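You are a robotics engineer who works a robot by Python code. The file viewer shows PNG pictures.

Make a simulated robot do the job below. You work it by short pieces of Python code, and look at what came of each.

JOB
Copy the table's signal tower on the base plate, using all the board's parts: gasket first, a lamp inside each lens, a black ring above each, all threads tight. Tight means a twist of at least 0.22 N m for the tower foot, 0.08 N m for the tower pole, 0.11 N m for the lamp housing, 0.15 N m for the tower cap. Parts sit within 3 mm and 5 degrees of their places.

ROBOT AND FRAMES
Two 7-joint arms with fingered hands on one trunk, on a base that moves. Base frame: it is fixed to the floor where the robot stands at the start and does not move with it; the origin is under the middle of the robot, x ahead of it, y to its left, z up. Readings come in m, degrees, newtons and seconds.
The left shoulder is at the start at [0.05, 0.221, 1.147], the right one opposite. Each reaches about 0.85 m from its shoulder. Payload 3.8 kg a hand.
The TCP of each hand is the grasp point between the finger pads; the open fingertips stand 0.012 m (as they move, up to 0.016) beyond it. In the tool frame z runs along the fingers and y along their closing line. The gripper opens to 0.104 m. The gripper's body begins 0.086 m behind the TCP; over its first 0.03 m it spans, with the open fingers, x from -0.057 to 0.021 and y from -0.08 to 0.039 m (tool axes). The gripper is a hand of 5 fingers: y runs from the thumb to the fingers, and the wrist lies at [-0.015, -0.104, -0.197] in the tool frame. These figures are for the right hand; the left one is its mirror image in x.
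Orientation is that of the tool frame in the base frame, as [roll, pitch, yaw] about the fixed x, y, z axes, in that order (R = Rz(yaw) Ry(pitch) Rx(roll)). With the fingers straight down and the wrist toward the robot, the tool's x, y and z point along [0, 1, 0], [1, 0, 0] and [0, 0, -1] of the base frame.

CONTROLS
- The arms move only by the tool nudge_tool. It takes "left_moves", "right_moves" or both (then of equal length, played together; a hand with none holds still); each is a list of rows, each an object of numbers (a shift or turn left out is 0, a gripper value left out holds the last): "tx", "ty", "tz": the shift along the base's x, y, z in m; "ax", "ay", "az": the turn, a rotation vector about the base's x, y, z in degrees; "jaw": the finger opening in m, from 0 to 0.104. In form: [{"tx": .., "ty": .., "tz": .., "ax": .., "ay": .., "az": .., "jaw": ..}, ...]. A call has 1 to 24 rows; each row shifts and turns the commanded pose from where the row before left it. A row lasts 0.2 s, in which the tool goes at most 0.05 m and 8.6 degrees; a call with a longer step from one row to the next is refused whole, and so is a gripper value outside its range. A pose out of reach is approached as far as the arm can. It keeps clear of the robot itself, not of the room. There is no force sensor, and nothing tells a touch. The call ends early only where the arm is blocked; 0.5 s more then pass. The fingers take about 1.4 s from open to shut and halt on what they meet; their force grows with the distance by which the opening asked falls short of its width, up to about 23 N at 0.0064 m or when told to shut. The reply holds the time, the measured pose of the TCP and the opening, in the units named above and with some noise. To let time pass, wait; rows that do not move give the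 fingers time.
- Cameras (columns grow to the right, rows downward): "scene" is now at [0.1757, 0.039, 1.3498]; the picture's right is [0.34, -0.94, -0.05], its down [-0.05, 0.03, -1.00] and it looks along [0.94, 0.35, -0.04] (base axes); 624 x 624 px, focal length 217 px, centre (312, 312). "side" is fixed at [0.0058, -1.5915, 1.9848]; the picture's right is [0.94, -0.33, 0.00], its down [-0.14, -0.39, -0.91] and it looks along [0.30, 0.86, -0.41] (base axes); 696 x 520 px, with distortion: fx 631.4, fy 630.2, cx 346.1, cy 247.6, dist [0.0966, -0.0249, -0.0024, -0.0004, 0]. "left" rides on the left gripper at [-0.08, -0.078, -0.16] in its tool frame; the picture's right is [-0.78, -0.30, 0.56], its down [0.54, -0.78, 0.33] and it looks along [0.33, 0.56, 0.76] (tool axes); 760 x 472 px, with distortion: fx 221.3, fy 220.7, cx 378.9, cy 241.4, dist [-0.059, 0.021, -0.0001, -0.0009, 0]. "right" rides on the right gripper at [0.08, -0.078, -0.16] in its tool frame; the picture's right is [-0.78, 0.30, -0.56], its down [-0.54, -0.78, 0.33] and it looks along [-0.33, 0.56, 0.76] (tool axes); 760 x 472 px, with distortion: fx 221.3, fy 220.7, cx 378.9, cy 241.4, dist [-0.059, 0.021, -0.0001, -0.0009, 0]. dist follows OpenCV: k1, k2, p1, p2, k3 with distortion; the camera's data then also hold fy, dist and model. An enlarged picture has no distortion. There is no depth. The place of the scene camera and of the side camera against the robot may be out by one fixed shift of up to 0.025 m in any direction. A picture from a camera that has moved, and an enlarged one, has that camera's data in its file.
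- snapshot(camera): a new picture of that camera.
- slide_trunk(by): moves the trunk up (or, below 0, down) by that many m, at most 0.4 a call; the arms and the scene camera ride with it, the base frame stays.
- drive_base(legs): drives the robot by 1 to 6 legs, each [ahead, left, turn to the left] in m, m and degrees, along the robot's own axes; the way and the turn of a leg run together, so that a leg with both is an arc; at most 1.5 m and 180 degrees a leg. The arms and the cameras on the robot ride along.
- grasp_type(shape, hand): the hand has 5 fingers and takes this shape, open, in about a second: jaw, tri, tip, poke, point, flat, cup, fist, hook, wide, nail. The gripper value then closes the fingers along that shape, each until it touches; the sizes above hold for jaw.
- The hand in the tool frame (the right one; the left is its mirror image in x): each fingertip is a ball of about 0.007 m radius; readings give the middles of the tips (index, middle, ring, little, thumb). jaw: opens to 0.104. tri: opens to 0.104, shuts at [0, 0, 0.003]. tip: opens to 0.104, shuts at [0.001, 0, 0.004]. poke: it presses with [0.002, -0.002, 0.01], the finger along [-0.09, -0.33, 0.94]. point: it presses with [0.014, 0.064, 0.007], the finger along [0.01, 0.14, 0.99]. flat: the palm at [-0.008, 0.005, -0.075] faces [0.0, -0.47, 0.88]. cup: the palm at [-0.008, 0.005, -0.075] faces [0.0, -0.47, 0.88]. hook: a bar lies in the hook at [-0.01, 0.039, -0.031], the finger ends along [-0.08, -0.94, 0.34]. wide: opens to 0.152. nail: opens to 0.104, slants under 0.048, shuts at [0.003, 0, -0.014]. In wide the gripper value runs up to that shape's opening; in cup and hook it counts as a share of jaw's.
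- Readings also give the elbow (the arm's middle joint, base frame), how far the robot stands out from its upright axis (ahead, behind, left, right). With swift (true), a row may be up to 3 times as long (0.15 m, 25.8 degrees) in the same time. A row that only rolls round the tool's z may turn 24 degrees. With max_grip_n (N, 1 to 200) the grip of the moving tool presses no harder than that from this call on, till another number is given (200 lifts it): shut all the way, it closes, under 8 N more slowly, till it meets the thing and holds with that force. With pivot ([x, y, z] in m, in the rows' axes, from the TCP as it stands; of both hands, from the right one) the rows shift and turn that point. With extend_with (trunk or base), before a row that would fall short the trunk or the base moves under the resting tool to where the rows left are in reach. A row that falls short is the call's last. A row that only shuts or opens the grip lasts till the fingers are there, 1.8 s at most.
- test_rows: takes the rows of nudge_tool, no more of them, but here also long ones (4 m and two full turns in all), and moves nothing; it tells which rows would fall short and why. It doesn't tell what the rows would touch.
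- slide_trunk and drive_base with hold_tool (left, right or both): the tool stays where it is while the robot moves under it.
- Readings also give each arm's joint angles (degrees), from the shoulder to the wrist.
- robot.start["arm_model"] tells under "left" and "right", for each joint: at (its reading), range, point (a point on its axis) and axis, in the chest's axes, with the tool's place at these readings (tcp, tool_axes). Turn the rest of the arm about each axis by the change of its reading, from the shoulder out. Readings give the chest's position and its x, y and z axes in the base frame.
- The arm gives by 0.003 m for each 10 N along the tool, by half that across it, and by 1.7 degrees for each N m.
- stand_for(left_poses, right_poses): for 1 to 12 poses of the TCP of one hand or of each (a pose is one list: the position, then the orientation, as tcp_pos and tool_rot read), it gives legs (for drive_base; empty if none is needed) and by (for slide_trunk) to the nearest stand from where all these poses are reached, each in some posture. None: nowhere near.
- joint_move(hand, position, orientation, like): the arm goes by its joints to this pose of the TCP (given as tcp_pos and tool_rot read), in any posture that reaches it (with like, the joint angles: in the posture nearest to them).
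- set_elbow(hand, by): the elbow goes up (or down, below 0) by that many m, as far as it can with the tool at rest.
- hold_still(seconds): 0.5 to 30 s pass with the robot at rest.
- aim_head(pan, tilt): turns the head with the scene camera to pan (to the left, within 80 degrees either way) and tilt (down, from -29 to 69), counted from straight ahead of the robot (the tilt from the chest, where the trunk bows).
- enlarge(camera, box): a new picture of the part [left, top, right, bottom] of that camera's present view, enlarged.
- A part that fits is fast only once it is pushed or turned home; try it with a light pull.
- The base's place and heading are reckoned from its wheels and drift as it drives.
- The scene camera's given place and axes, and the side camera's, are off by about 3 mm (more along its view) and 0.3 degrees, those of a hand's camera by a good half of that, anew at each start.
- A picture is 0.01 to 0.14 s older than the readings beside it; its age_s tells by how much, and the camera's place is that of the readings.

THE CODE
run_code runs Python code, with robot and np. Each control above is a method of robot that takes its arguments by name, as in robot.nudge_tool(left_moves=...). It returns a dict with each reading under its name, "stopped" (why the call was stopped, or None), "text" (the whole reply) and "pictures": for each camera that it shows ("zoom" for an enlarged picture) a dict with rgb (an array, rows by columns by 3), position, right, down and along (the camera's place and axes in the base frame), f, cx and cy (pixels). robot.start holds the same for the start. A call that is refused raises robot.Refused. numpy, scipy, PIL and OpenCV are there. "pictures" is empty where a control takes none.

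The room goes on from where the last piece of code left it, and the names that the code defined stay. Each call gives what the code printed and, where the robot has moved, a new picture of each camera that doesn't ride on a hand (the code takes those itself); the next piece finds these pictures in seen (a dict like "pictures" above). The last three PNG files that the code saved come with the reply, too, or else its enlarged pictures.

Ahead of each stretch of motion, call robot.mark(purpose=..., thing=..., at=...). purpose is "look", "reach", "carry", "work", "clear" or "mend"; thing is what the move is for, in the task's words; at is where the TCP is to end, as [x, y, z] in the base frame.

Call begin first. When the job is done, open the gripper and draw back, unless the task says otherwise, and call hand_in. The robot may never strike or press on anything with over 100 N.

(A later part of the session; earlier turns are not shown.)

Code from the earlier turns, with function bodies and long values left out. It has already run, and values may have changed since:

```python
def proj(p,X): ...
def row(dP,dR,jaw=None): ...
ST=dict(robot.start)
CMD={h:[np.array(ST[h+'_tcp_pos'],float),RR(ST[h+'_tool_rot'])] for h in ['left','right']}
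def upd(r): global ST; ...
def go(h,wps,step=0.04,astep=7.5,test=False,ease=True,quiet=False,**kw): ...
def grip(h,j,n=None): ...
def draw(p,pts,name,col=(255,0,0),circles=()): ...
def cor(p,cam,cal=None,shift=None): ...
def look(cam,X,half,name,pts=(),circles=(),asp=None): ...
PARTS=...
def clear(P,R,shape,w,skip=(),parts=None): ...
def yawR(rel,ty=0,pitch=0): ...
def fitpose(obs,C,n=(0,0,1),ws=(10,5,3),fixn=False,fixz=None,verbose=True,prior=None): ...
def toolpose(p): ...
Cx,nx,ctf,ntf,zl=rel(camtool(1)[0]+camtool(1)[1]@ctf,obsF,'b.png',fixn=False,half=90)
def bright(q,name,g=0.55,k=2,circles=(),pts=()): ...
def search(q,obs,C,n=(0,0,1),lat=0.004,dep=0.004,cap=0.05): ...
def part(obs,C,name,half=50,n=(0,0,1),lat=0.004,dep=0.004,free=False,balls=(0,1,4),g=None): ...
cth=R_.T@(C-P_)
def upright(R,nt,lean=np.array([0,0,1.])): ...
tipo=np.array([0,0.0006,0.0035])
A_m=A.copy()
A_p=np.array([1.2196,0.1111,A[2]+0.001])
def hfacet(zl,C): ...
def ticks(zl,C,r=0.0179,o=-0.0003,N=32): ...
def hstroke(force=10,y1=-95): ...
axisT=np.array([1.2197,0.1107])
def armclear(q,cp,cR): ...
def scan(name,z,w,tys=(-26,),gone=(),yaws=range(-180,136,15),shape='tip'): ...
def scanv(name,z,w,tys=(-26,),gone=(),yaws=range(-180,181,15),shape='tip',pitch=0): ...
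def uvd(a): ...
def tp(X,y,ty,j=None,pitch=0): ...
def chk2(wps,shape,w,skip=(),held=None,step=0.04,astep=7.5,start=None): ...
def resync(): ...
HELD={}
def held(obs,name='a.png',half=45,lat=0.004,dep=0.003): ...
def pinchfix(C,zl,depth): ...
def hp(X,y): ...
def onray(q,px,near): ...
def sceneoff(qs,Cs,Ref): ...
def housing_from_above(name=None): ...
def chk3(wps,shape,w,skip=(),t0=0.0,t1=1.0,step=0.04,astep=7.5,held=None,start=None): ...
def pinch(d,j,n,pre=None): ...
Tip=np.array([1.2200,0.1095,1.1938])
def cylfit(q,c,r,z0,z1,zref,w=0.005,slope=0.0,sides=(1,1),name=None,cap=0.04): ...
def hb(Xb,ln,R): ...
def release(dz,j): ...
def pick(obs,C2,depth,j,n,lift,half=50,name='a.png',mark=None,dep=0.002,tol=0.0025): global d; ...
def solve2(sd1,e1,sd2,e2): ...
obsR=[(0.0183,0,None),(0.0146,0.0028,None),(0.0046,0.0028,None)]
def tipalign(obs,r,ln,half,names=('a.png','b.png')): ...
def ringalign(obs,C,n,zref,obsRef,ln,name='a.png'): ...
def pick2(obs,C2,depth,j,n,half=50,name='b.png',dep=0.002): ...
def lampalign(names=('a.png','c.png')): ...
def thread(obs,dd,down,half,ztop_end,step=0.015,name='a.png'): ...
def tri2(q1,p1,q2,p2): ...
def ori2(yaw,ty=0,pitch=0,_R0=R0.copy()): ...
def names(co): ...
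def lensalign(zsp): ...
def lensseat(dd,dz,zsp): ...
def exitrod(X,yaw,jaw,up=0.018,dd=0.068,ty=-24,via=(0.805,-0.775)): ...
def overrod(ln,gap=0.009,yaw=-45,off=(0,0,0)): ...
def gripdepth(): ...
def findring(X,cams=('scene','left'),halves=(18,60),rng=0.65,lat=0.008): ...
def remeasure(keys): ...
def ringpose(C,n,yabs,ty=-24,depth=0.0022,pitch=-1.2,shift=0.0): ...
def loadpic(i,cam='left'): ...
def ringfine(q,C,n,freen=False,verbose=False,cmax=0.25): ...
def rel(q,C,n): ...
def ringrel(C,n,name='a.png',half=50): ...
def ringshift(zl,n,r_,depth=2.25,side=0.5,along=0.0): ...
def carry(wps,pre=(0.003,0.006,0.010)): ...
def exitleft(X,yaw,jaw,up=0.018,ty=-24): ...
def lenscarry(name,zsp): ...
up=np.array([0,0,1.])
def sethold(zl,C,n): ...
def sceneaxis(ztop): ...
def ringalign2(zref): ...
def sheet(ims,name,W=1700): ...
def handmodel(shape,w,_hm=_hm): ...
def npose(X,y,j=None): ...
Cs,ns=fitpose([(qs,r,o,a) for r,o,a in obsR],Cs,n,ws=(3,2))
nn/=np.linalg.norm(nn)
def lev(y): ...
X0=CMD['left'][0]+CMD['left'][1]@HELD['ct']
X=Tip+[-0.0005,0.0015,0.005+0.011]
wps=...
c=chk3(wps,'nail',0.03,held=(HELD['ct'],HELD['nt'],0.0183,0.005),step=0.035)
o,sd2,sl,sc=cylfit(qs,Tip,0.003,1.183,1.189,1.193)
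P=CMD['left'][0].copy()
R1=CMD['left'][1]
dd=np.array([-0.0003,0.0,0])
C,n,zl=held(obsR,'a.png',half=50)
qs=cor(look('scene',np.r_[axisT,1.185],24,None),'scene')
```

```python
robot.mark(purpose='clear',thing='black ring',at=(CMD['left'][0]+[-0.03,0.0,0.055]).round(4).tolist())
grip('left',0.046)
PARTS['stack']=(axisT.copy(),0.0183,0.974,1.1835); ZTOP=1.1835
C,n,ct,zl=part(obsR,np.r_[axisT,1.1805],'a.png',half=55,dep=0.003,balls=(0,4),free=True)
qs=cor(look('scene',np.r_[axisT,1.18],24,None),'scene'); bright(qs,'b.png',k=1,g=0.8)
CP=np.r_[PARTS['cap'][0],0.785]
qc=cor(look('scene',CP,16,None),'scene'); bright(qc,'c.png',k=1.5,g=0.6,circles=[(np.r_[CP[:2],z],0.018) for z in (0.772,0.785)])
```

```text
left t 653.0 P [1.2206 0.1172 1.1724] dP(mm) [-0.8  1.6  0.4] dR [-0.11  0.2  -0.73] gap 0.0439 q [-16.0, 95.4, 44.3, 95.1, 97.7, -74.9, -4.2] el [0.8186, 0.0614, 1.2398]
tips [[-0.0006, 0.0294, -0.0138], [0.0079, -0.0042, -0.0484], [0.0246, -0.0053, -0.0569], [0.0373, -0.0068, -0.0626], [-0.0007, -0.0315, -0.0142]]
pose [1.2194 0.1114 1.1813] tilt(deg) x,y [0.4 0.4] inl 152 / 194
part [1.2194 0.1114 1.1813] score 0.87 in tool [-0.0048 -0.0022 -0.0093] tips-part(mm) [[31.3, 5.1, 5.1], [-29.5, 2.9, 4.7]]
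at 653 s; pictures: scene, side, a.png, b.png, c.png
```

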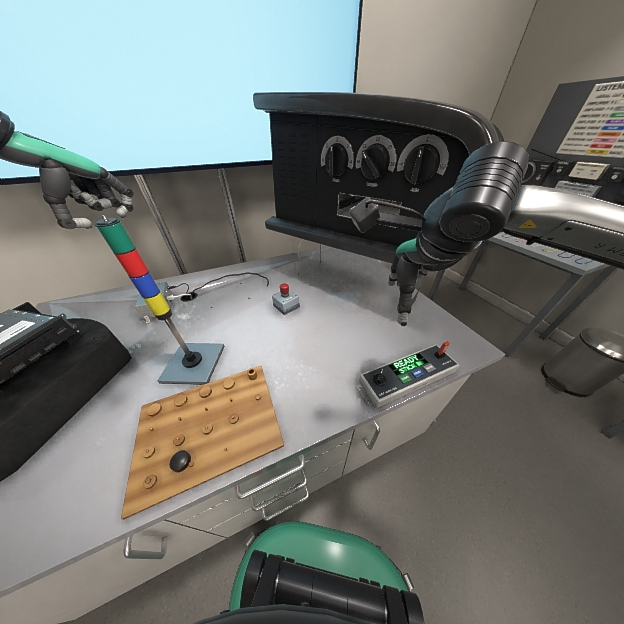

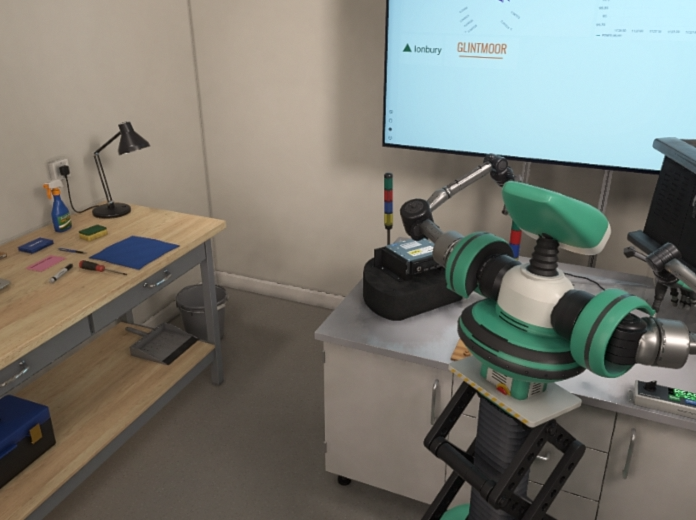

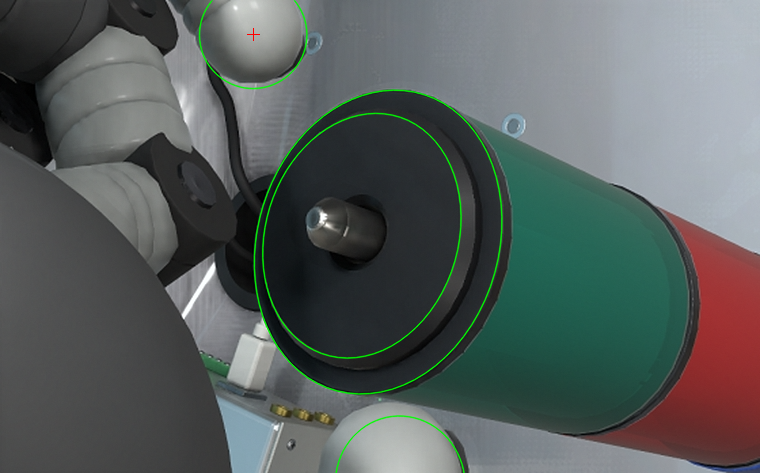

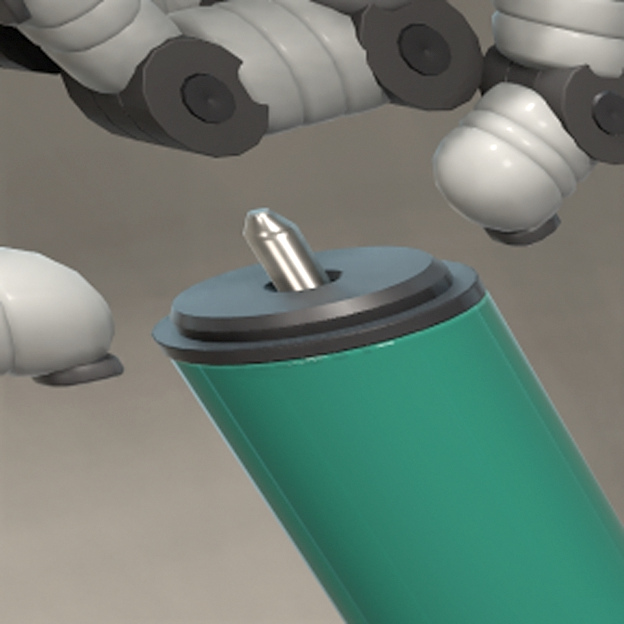

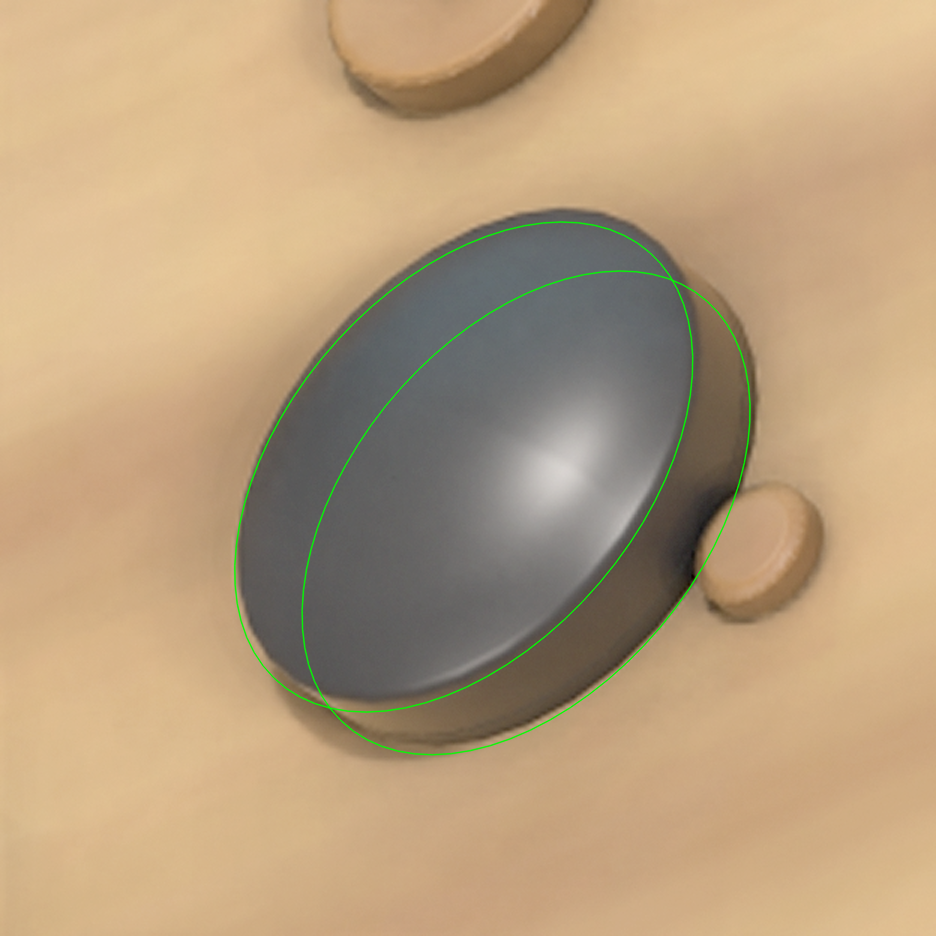

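```python
print(ctf,cth,tipo)
qb=cor(robot.enlarge(camera='side',box=[368,168,408,198])['pictures']['zoom'],'side'); bright(qb,'a.png',k=1,g=0.7)
obsC=[(0.018,0,'near'),(0.018,-0.013,'near'),(0.018,0,'far')]
C,s_=search(qc,obsC,CP,lat=0.004,dep=0.0); print(C,s_)
bright(qc,'b.png',k=1.5,g=0.6,circles=[(C,0.018),(C-[0,0,0.013],0.018)])
```

```text
[-0.001   0.0009  0.0141] [-0.0056 -0.0013 -0.0049] [0.     0.0006 0.0035]
[ 1.0212 -0.0742  0.7853] 0.9324286841547478
at 653 s; pictures: a.png, b.png
```

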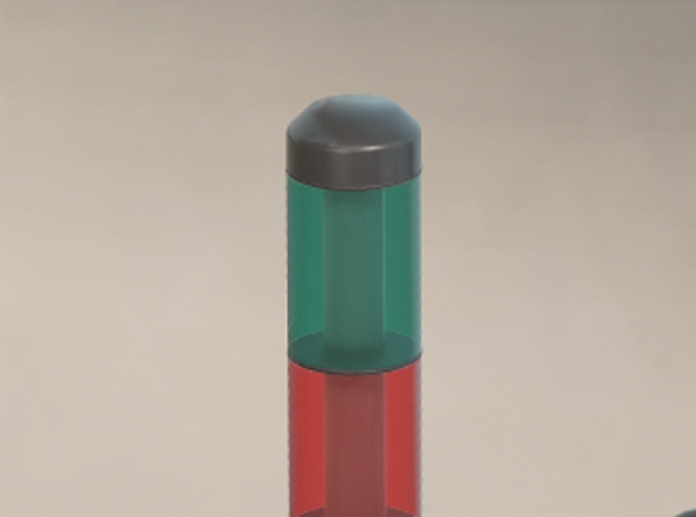

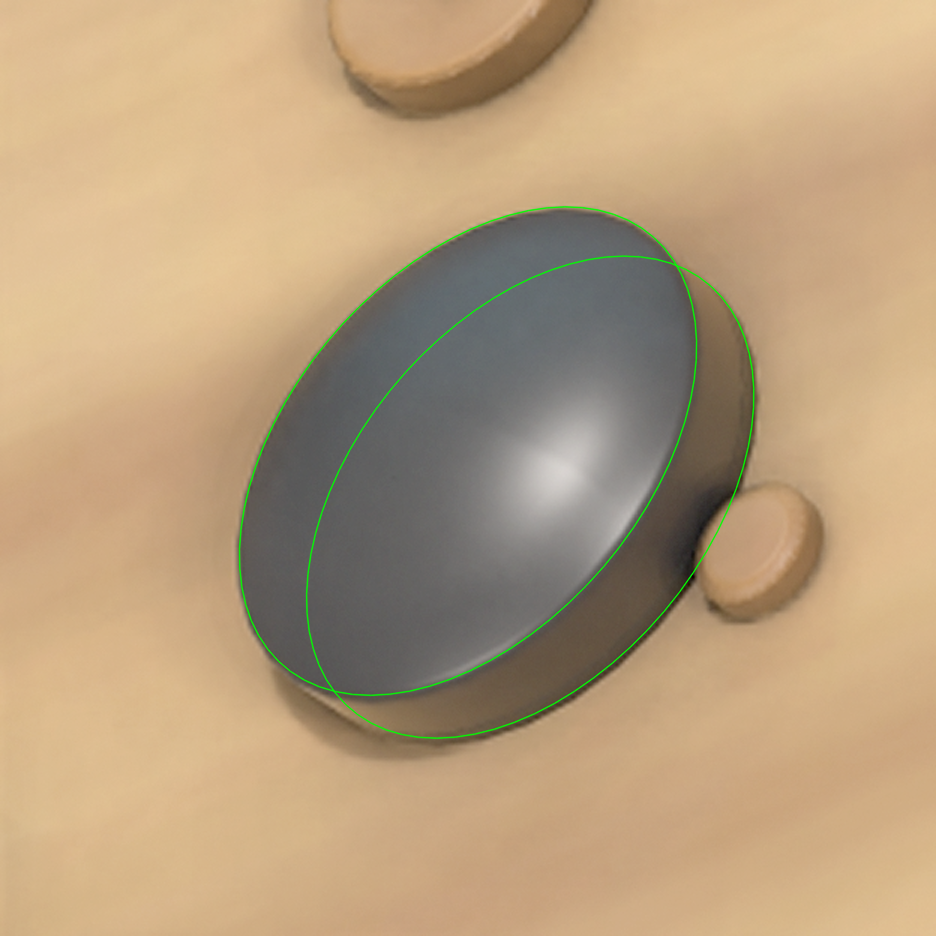

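```python
PARTS['cap']=(C[:2].copy(),0.0183,0.772,0.794); CAP=C.copy()
P=CMD['left'][0].copy(); R1=CMD['left'][1]
Pv=np.array([1.2197,0.1115,1.196]); r0=[row(Pv-P,yawR(-45,0)@R1.T,None)]
for sg in (1,-1):
    t=robot.test_rows(left_moves=r0+[dict(az=sg*10.0)]*23)['text']; print(sg,t[:330])
for y in range(-110,-30,10): print(y,clear(*tp(np.r_[CAP[:2],0.7805],y,0),'tri',0.05,skip=('cap',)))
```

```text
1 left hand would fall short: row 17, 18, 19, 20, 21, 22, 23, 24 (row 17: joint 2, 6 at its end (1 is at the shoulder); short by 0.001 m and 10.0 degrees; no clear posture reaches the last pose from here; it does with the base 0.071 m ahead and 0.071 to the left; it does with the tool turned by [24.0, -18.0, 0.0] degrees about the
-1 left hand would fall short: row 11, 12, 13, 14, 15, 16, 17, 18, 19, 20, 21, 22, 23, 24 (row 11: joint 5, 6 at its end (1 is at the shoulder); short by 0.002 m and 11.0 degrees; another posture of the arm reaches the last pose; with extend_with the robot looks for a place from which the rows are in reach)
left fingertips at the l
-110 [(0.8, 'peg7', 0), (1.0, 'board', 0), (14.7, 'gpeg', 16)]
-100 [(1.0, 'board', 0), (1.6, 'peg7', 0), (10.3, 'gpeg', 16)]
-90 [(1.0, 'board', 0), (4.0, 'peg7', 0), (6.8, 'gpeg', 15)]
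-80 [(1.0, 'board', 0), (4.8, 'gpeg', 15), (7.4, 'peg7', 0)]
-70 [(1.0, 'board', 0), (5.1, 'gpeg', 15), (11.2, 'peg7', 0)]
-60 [(1.0, 'board', 0), (7.7, 'gpeg', 15), (12.7, 'riser3', 9)]
-50 [(1.0, 'board', 0), (11.4, 'gpeg', 16), (14.4, 'riser3', 9)]
-40 [(1.0, 'board', 0), (10.2, 'riser2', 7), (12.8, 'riser3', 2)]
at 653 s; pictures: scene, side
```

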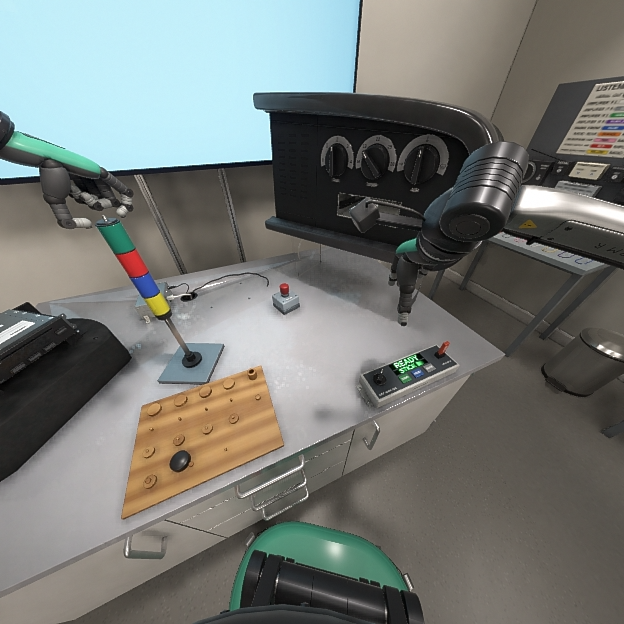

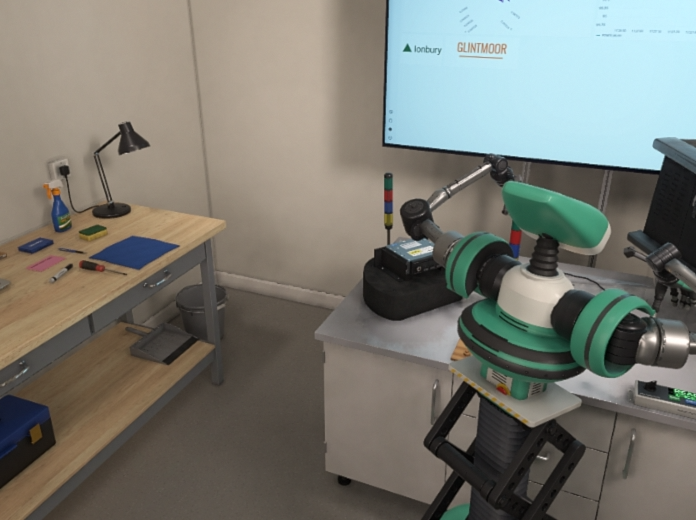

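```python
tipT=np.array([0,0.0006,0.0035])
def vp(X,y,j=None,ty=0): R=yawR(y,ty); return (np.array(X)-R@tipT,R)+(() if j is None else (j,))
w1=[(P+[-0.002,-0.002,0.03],R1),(P+[-0.035,-0.012,0.068],yawR(-47,-4))]
w2=[(np.array([1.125,0.035,1.215]),yawR(-52,-10),0.05),(np.array([1.10,-0.02,1.03]),yawR(-58,-15)),(np.array([1.065,-0.05,0.89]),yawR(-60,-11)),(np.array([1.028,-0.07,0.828]),yawR(-58,-3)),vp(np.r_[CAP[:2],0.803],-56)]
print(chk3(w1,'nail',0.046,t0=0.2)); print(chk3(w2,'tri',0.104,t1=0.5,start=w1[-1])); print(chk3(w2,'tri',0.05,t0=0.4,start=w1[-1]))
go('left',w1+w2+[vp(np.r_[CAP[:2],0.7805],-56)],test=True)
```

```text
[(5.6, 'trod', 19, 0.2), (6.3, 'stack', 7, 0.2), (207.1, 'thous', 7, 0.2)]
[(31.4, 'trod', 7, 0.12), (35.0, 'stack', 7, 0.14), (124.7, 'thous', 23, 0.5)]
[(10.2, 'cap', 14, 0.89), (16.6, 'gpeg', 14, 0.89), (25.7, 'riser3', 7, 0.91), (56.5, 'stack', 24, 0.4), (59.1, 'riser2', 7, 0.79), (71.8, 'trod', 24, 0.4)]
17 every row is in reach
at 653 s; pictures: scene, side
```

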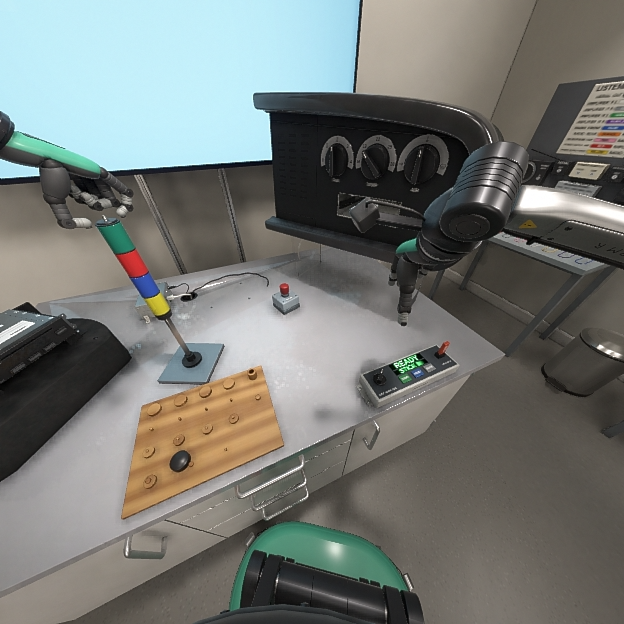

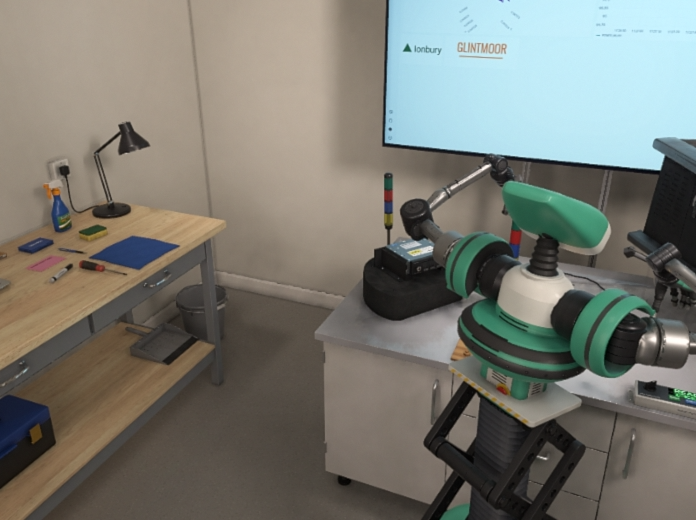

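```python
go('left',w1,step=0.03)
robot.mark(purpose='reach',thing='tower cap',at=vp(np.r_[CAP[:2],0.7805],-56)[0].round(4).tolist())
upd(robot.grasp_type(shape='tri',hand='left'))
go('left',w2)
print(ST['left_fingertips'])
obsC=[(0.0182,0,None),(0.0182,-0.013,'near')]
C,n,ct,zl=part(obsC,CAP,'a.png',half=60,dep=0.003,balls=(0,1,4))
bright(zl,'b.png',k=1,g=0.6)
qs=cor(look('scene',CAP,24,None),'scene'); bright(qs,'c.png',k=1,g=0.7)
```

```text
left t 654.2 P [1.1868 0.1047 1.2409] dP(mm) [0.4 1.1 0.9] dR [ 0.1  -0.1  -0.69] gap 0.0439 q [-13.3, 97.5, 51.7, 88.7, 106.5, -86.8, -5.8] el [0.8186, 0.0592, 1.2547]
left t 658.7 P [ 1.0202 -0.0732  0.8063] dP(mm) [-0.4  1.  -0.2] dR [-0.  -0.  -0.6] gap 0.0496 q [-49.2, 14.6, 33.8, 138.2, 57.4, -61.4, -39.2] el [0.6285, -0.1944, 1.0187]
[[-0.0072, 0.0319, 0.004], [0.0086, 0.0319, 0.0035], [0.0254, -0.0069, -0.0551], [0.0359, -0.0083, -0.0624], [0.0001, -0.0333, 0.003]]
part [ 1.0198 -0.0759  0.7834] score 0.96 in tool [-0.0008 -0.001   0.0216] tips-part(mm) [[31.5, -11.4, 17.6], [34.0, 4.2, 18.0], [-31.7, 6.1, 18.6]]
at 659 s; pictures: scene, side, a.png, b.png, c.png
```

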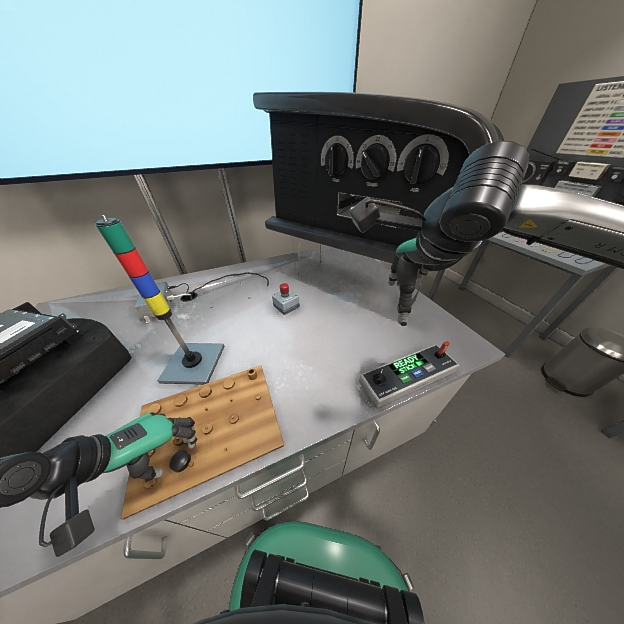

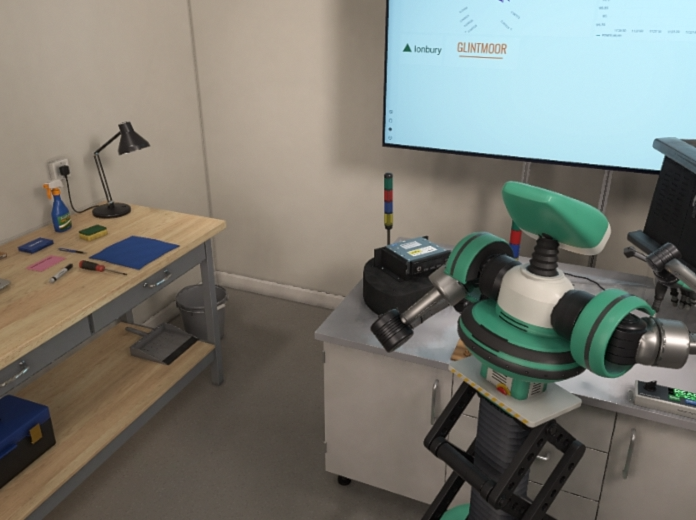

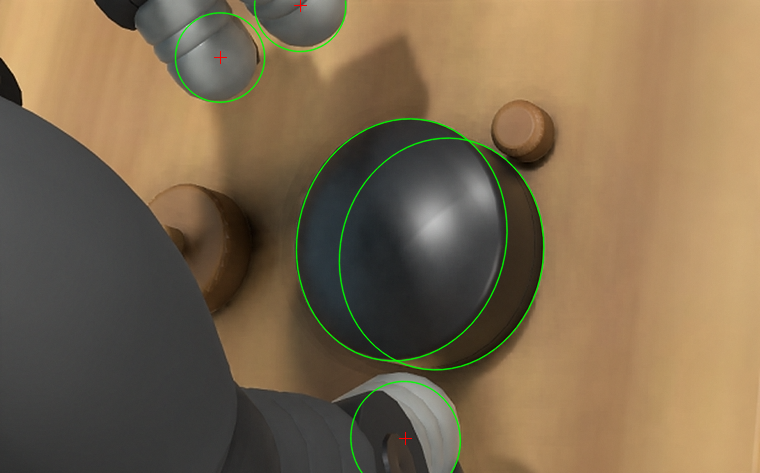

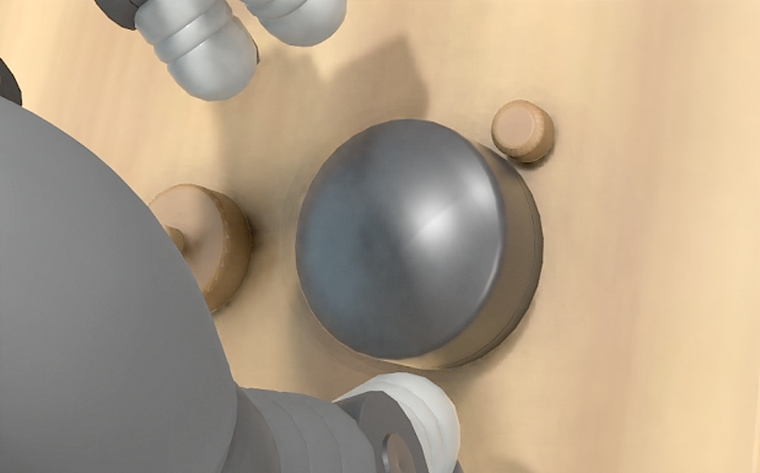

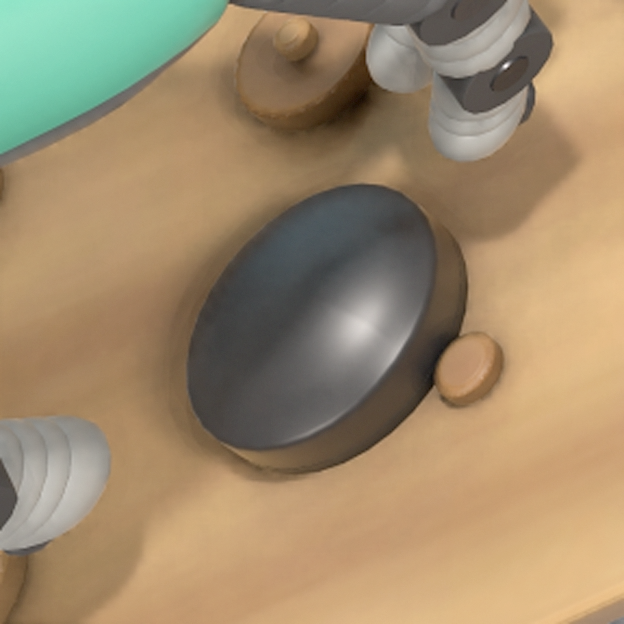

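```python
P_,R_=toolpose(zl); e=R_@(ct-np.array([0.0004,0.0002,-0.0016])); print(e)
P=CMD['left'][0].copy(); R1=CMD['left'][1]
go('left',[(P+[e[0],e[1],e[2]*0.5],R1),(P+e,R1)],step=0.012)
C,n,ct,zl=part(obsC,C,'c.png',half=55,dep=0.003,balls=(0,1,4))
P_,R_=toolpose(zl); e=R_@(ct-np.array([0.0004,0.0002,-0.0016])); print(e); assert np.linalg.norm(e)<0.004
if np.linalg.norm(e[:2])<0.0012 and abs(e[2])<0.001: grip('left',0.025,9)
else: pinch(e,0.025,9)
C,n,ct,zl=part(obsC,C,'b.png',half=55,dep=0.003,balls=(0,1,4),free=True); sethold(zl,C,up)
robot.mark(purpose='carry',thing='tower cap',at=[1.22,0.112,1.197])
go('left',[(CMD['left'][0]+[0.001,0.001,0.016],R1)],step=0.008)
C,n,zl=held(obsC,'a.png',half=55); print(ST['left_fingertips'])
```

```text
[-0.0014 -0.0011 -0.0232]
left t 659.9 P [ 1.0184 -0.0747  0.783 ] dP(mm) [-0.8  0.6 -0.3] dR [-0.1   0.02 -0.7 ] gap 0.0496 q [-49.0, 14.1, 31.2, 134.9, 56.5, -58.6, -41.7] el [0.6343, -0.1993, 1.0197]
part [ 1.0203 -0.077   0.786 ] score 0.92 in tool [ 0.0002  0.0012 -0.0021] tips-part(mm) [[29.2, -12.2, -6.1], [31.6, 3.4, -5.7], [-34.1, 5.3, -5.1]]
[ 0.0009 -0.0003  0.0005]
left t 661.2 P [ 1.0185 -0.0746  0.7827] dP(mm) [-0.7  0.7 -0.6] dR [-0.08  0.11 -0.7 ] gap 0.0311 q [-49.0, 14.1, 31.2, 134.8, 56.4, -58.6, -41.7] el [0.6343, -0.1993, 1.0197]
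tips [[-0.0094, 0.0224, 0.0038], [0.0093, 0.0229, 0.0043], [0.0247, -0.007, -0.0622], [0.0361, -0.0076, -0.0678], [0.0004, -0.0222, 0.0028]]
pose [ 1.0204 -0.0762  0.785 ] tilt(deg) x,y [-1.3  0.8] inl 73 / 82
part [ 1.0204 -0.0762  0.785 ] score 0.78 in tool [ 0.0009  0.001  -0.0015] tips-part(mm) [[19.5, -13.5, -5.2], [22.9, 4.9, -5.9], [-23.0, 3.2, -4.2]]
left t 662.3 P [ 1.0194 -0.0747  0.7998] dP(mm) [-0.8 -0.4  0.5] dR [-0.08  0.11 -0.7 ] gap 0.0308 q [-49.3, 14.6, 32.9, 137.1, 57.2, -60.4, -39.9] el [0.6294, -0.1974, 1.0185]
pose [ 1.0216 -0.0751  0.8003] tilt(deg) x,y [-0.8 -0.4] inl 76 / 83
part [ 1.0216 -0.0751  0.8003] score 0.82 in tool [ 0.0007  0.0011 -0.0017] tips-part(mm) [[19.4, -13.4, -5.4], [-23.1, 3.4, -4.5]]
axis in tool 0.9 -0.8
[[-0.0094, 0.0224, 0.0038], [0.0093, 0.0229, 0.0043], [0.0245, -0.0042, -0.0648], [0.0376, -0.0056, -0.0711], [0.0004, -0.0222, 0.0028]]
at 662 s; pictures: scene, side, c.png, b.png, a.png
```

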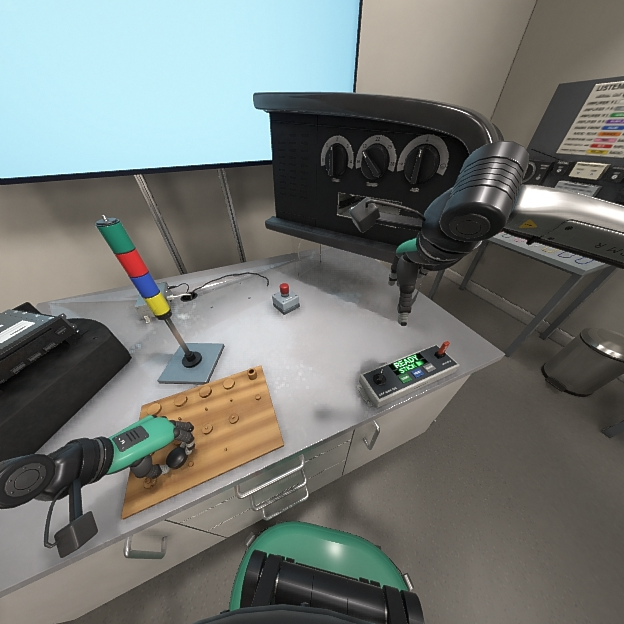

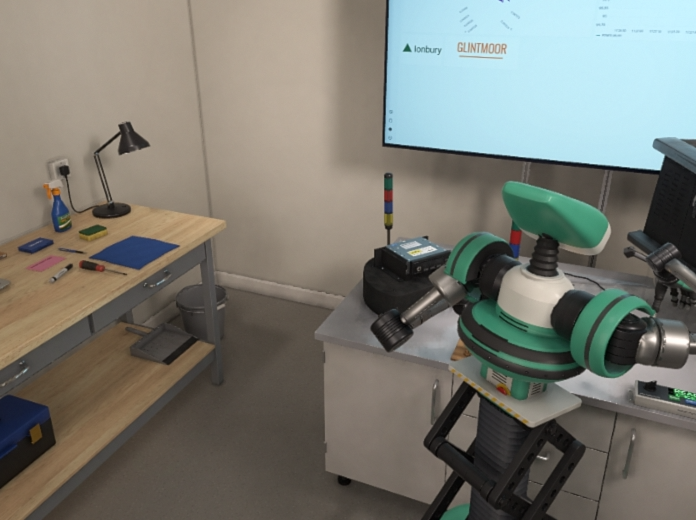

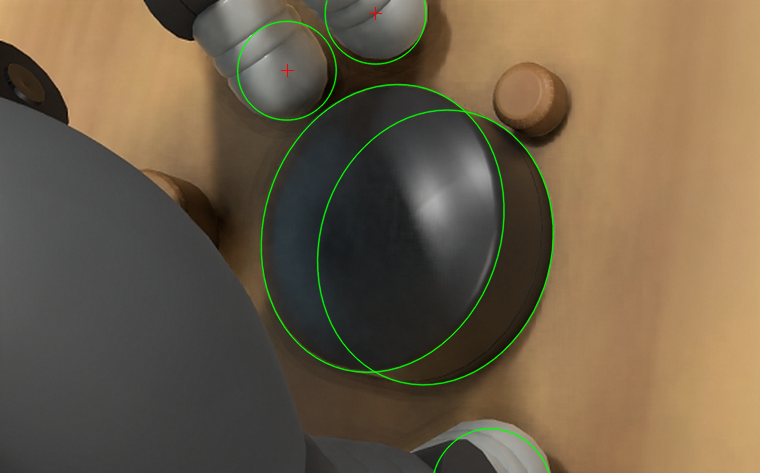

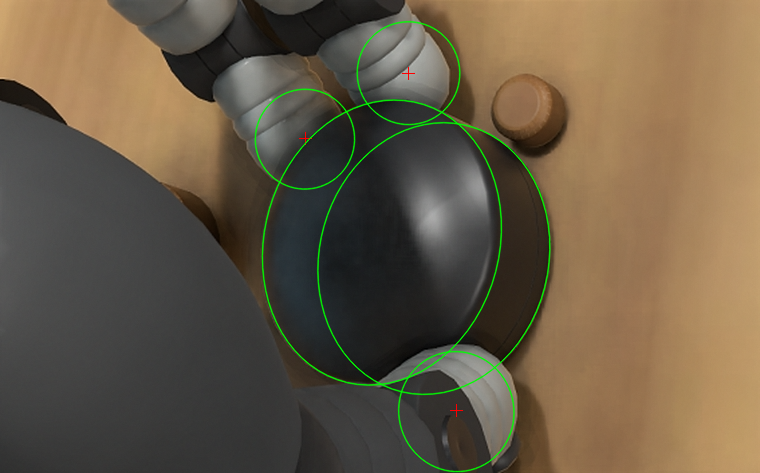

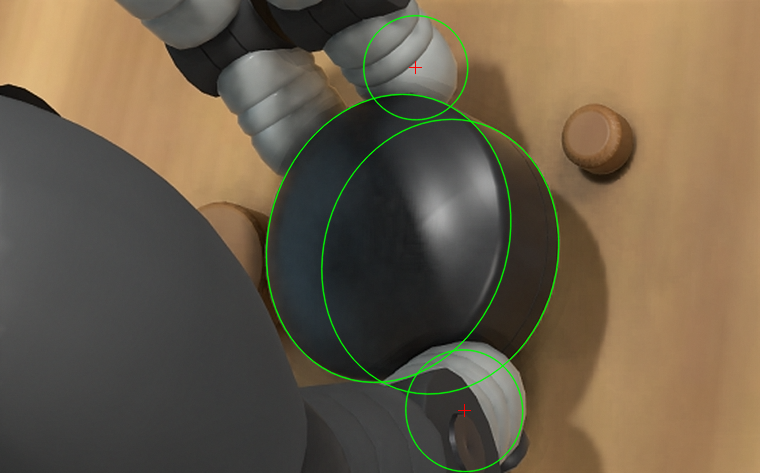

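```python
PARTS.pop('cap')
resync()
HELD['nt']=0.5*(HELD['nt']+np.array([0,0,-1.])); HELD['nt']/=np.linalg.norm(HELD['nt'])
X0=CMD['left'][0]+CMD['left'][1]@HELD['ct']; X=np.array([1.2197,0.1110,1.194+0.013+0.008])
def cp_(X,y): R=yawR(y,0); return (np.array(X)-R@HELD['ct'],R)
for ys in (80,70):
    wps=[cp_(X0+[0.025,0.012,0.03],-58),cp_([1.12,-0.025,0.92],-55),cp_([1.165,-0.005,1.10],-25),cp_([1.20,0.035,1.225],30),cp_(X,ys)]
    c=chk3(wps,'tri',0.032,held=(HELD['ct'],HELD['nt'],0.0183,0.013),t0=0.1); print(c)
    go('left',wps,astep=8.2,test=True)
print(A_p,A_m)
```

```text
[(8.0, 'held-trod', -1, 0.93), (11.6, 'trod', 0, 0.84), (18.5, 'held-stack', -1, 0.93), (19.6, 'stack', 0, 0.89), (40.6, 'held-riser2', -1, 0.1), (41.5, 'riser3', 0, 0.1)]
23 every row is in reach
[(8.0, 'held-trod', -1, 0.92), (11.2, 'trod', 0, 0.85), (18.5, 'held-stack', -1, 0.92), (19.5, 'stack', 0, 0.9), (34.3, 'held-riser2', -1, 0.1), (36.5, 'riser3', 0, 0.1)]
22 every row is in reach
[1.2196 0.1111 0.97  ] [1.2189 0.113  0.969 ]
at 662 s; pictures: scene, side
```

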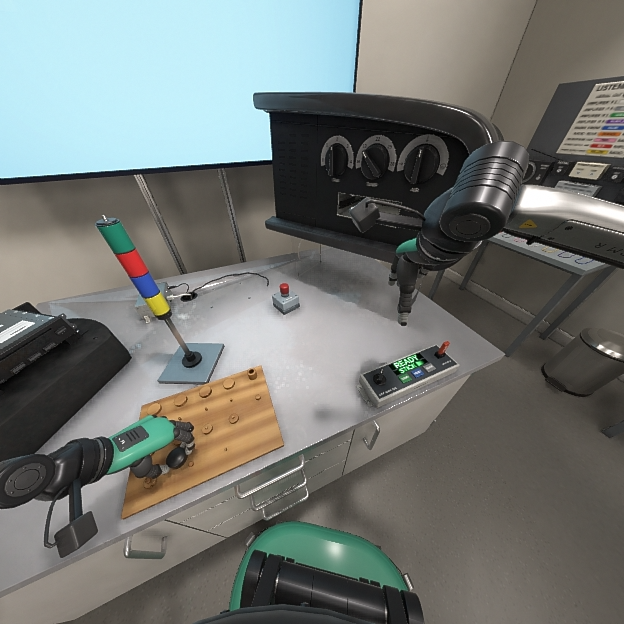

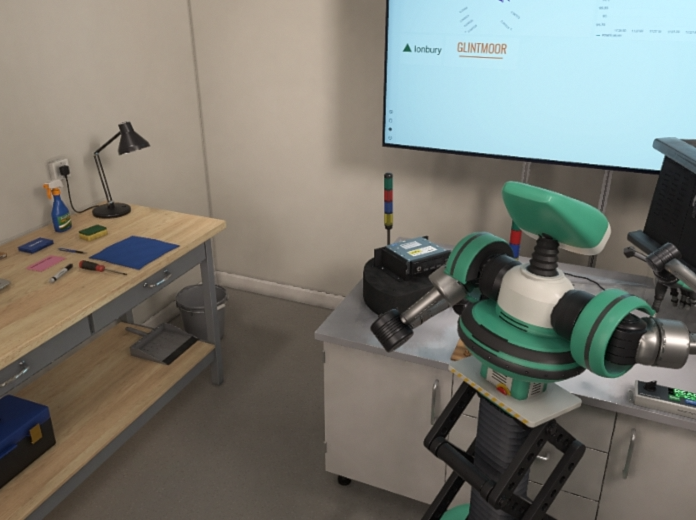

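```python
import inspect
wps=[cp_(X0+[0.025,0.012,0.03],-58),cp_([1.12,-0.025,0.92],-55),cp_([1.165,-0.005,1.10],-25),cp_([1.20,0.035,1.225],30),cp_(X,80)]
print(chk3(wps,'tri',0.036,skip=('cap',),held=(HELD['ct'],HELD['nt'],0.0182,0.013),t0=0.05))
print(PARTS)
```

```text
[(8.0, 'held-trod', -1, 0.93), (12.0, 'trod', 0, 0.83), (16.8, 'held-peg7', -1, 0.05), (17.8, 'held-riser2', -1, 0.06), (18.5, 'held-stack', -1, 0.93), (19.8, 'stack', 0, 0.89)]
{'boss': (array([1.2193, 0.111 ]), 0.012, 0.7755, 0.8065), 'holder': (array([ 1.2531, -0.0862]), 0.0125, 0.772, 0.797), 'disc': (array([ 1.2045, -0.0425]), 0.0145, 0.772, 0.778), 'peg7': (array([ 1.0268, -0.097 ]), 0.0045, 0.772, 0.777), 'peg6': (array([ 1.0785, -0.1437]), 0.003, 0.772, 0.776), 'gpeg': (array([ 0.9709, -0.0466]), 0.012, 0.772, 0.785), 'foot': (array([1.2193, 0.111 ]), 0.027, 0.7755, 0.7855), 'tpole': (array([1.2197, 0.1107]), 0.007, 0.8, 0.965), 'fpeg': (array([ 1.1137, -0.1752]), 0.005, 0.772, 0.778), 'thous': (array([1.2197, 0.1107]), 0.0181, 0.955, 0.977), 'trod': (array([1.2197, 0.1107]), 0.003, 0.97, 1.194), 'hpeg': (array([ 1.2053, -0.1384]), 0.006, 0.772, 0.78), 'L4peg': (array([ 1.1707, -0.0795]), 0.003, 0.772, 0.783), 'stack': (array([1.2197, 0.1107]), 0.0183, 0.974, 1.1835), 'ydisc': (array([ 1.1601, -0.0021]), 0.0145, 0.772, 0.778), 'riser4': (array([ 1.1371, -0.1167]), 0.012, 0.772, 0.785), 'L3peg': (array([ 1.1265, -0.0392]), 0.003, 0.772, 0.783), 'bdisc': (array([1.0721, 0.0776]), 0.0145, 0.772, 0.778), 'riser3': (array([ 1.0931, -0.0764]), 0.012, 0.772, 0.785), 'L1peg': (array([1.038 , 0.0415]), 0.003, 0.772, 0.783), 'riser2': (array([ 1.048 , -0.0321]), 0.012, 0.772, 0.785), 'riser1': (array([1.0044, 0.0046]), 0.012, 0.772, 0.785), 'L2peg': (array([1.0822, 0.0012]), 0.003, 0.772, 0.783), 'gdisc':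 (array([1.1161, 0.0381]), 0.0145, 0.772, 0.778)}
at 662 s; pictures: none, as the robot has not moved
```

```python
X=np.array([1.2197,0.1110,1.217])
wps=[cp_(X0+[0.025,0.012,0.03],-58),cp_([1.12,-0.025,0.92],-55),cp_([1.165,-0.005,1.10],-25),cp_([1.20,0.035,1.228],30),cp_(X,80)]
robot.mark(purpose='carry',thing='tower cap',at=[float(v) for v in wps[-1][0]])
print(go('left',wps,astep=8.2,test=True))
r=go('left',wps,astep=8.2)
C,n,zl=held(obsC,'a.png',half=55)
z=look('scene',[1.2197,0.1107,1.20],40,'b.png')
z=look('side',[1.2197,0.1107,1.19],40,'c.png')
```

```text
23 every row is in reach
True
left t 667.3 P [1.2206 0.1113 1.2165] dP(mm) [-0.3  0.7  1.2] dR [-0.12 -0.34 -0.7 ] gap 0.0312 q [-23.2, 143.0, 24.1, 75.5, 105.1, -106.7, 117.4] el [0.9441, -0.032, 1.4038]
pose [1.2197 0.115  1.2196] tilt(deg) x,y [-0.2  0.9] inl 81 / 96
part [1.2197 0.115  1.2196] score 0.84 in tool [ 0.0003  0.0009 -0.0028] tips-part(mm) [[-5.1, 23.0, -6.6], [13.9, -18.5, -5.6]]
axis in tool 0.8 0.7
at 667 s; pictures: scene, side, a.png, b.png, c.png
```

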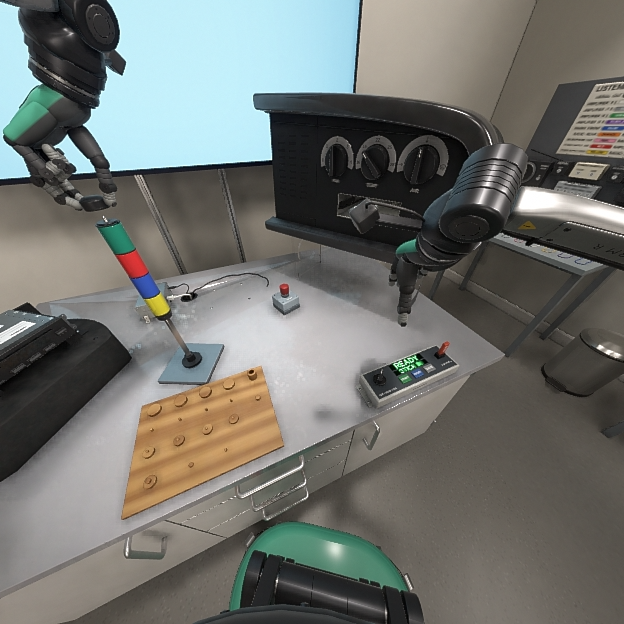

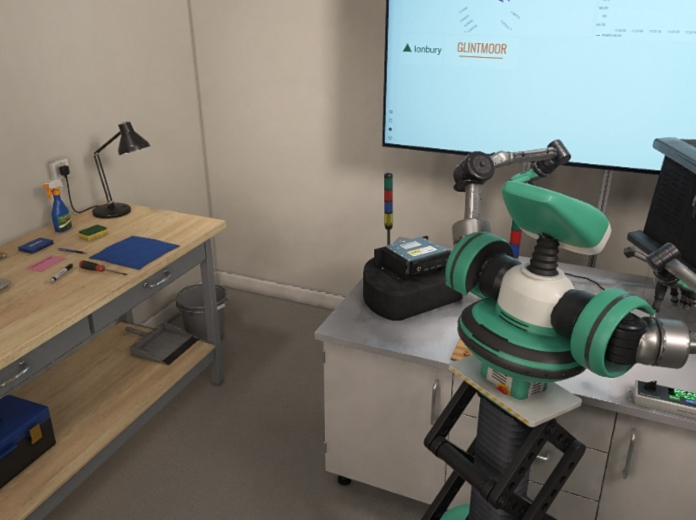

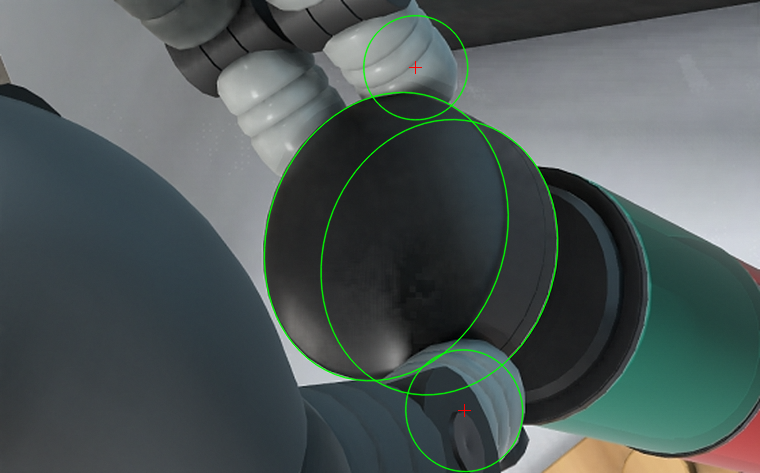

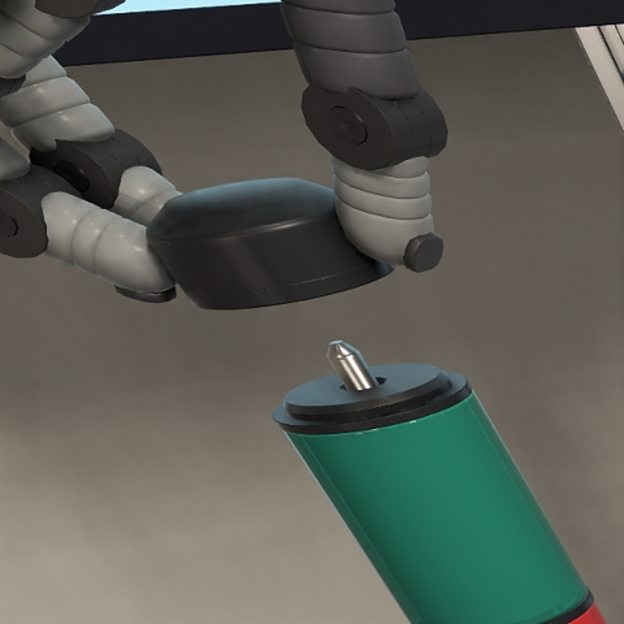

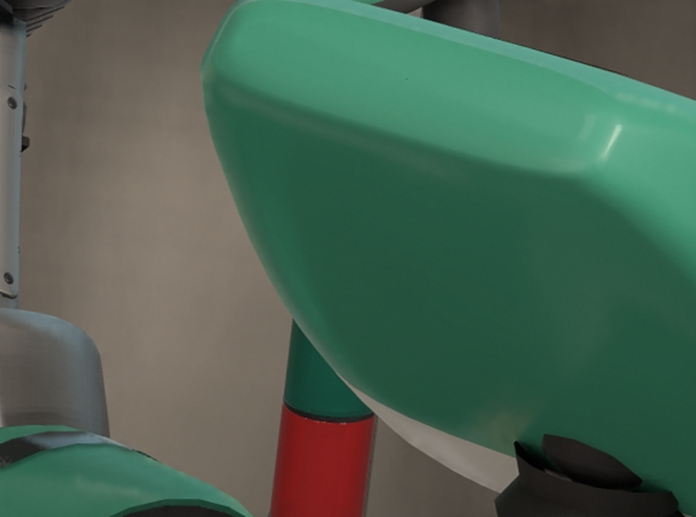

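```python
def alignC(C,show_=True):
    ql=cor(look('left',np.r_[axisT,1.185],60,None),'left')
    o1,sd1,sl,sc=cylfit(ql,axisT,0.0183,1.145,1.175,1.18,w=0.008,name='c.png' if show_ else None)
    e1=(np.r_[axisT,0]+o1*sd1-C)@sd1
    qs=cor(look('scene',np.r_[axisT,1.195],30,None),'scene')
    o2,sd2,sl2,sc2=cylfit(qs,axisT,0.0183,1.150,1.175,1.18,w=0.008)
    print('left: tower off',round(o1*1000,2),'sd',sd1.round(2),'score',round(sc,2),' tower-cap',round(e1*1000,2))
    print('scene: tower off',round(o2*1000,2),'sd',sd2.round(2),'score',round(sc2,2))
    return ql,qs,e1,sd1,o2,sd2
ql,qs,e1,sd1,o2,sd2=alignC(C)
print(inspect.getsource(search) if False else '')
Ct=np.r_[axisT+o2*sd2[:2],1.1835]
draw(qs,[Tip,Ct],'a.png',circles=[(C,0.0182,(0,0,1)),(C-[0,0,0.013],0.0182,(0,0,1)),(Ct,0.0145,(0,0,1)),(Ct-[0,0,0.0025],0.0183,(0,0,1))])
draw(ql,[Tip],'b.png',circles=[(C,0.0182,(0,0,1)),(C-[0,0,0.013],0.0182,(0,0,1)),(np.r_[axisT,1.1835],0.0145,(0,0,1)),(np.r_[axisT,1.181],0.0183,(0,0,1))])
```

```text
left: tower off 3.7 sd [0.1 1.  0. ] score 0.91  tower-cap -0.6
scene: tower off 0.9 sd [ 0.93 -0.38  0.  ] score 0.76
at 667 s; pictures: c.png, a.png, b.png
```

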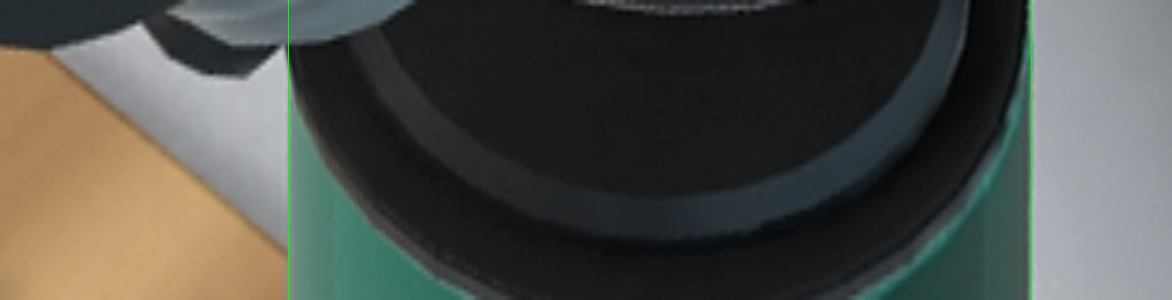

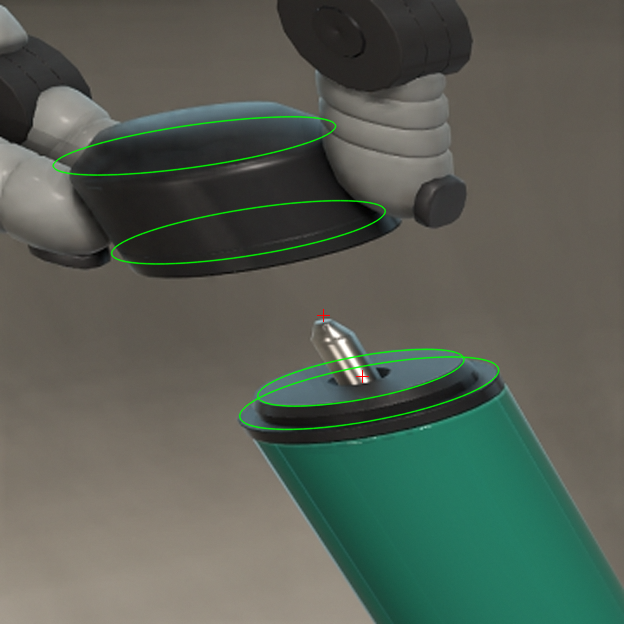

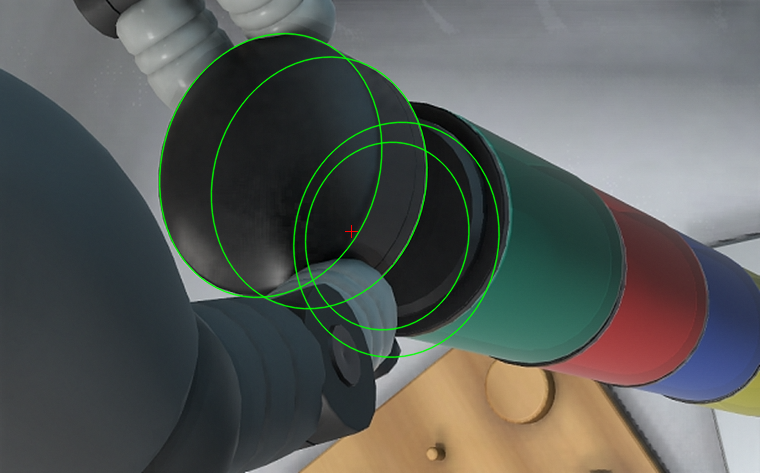

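```python
import matplotlib
qs=cor(look('scene',np.r_[axisT,1.197],26,None),'scene')
bright(qs,'a.png',0.6,1.4)
print(qs['position'],qs['f'])
for nm,Xx in (('tip',Tip),('C',C)):
    print(nm,proj(qs,Xx))
help(search); help(fitpose); help(bright)
```

```text
Traceback (most recent call last):
  File "code299", line 1, in <module>
    import matplotlib
ModuleNotFoundError: No module named 'matplotlib'
at 667 s; pictures: none, as the robot has not moved
```

```python
qs=cor(look('scene',np.r_[axisT,1.197],26,None),'scene')
bright(qs,'a.png',0.6,1.4)
print(qs['position'],qs['f'])
```

```text
[ 1.0146 -0.3925  1.3059] 2605.4
at 667 s; pictures: a.png
```

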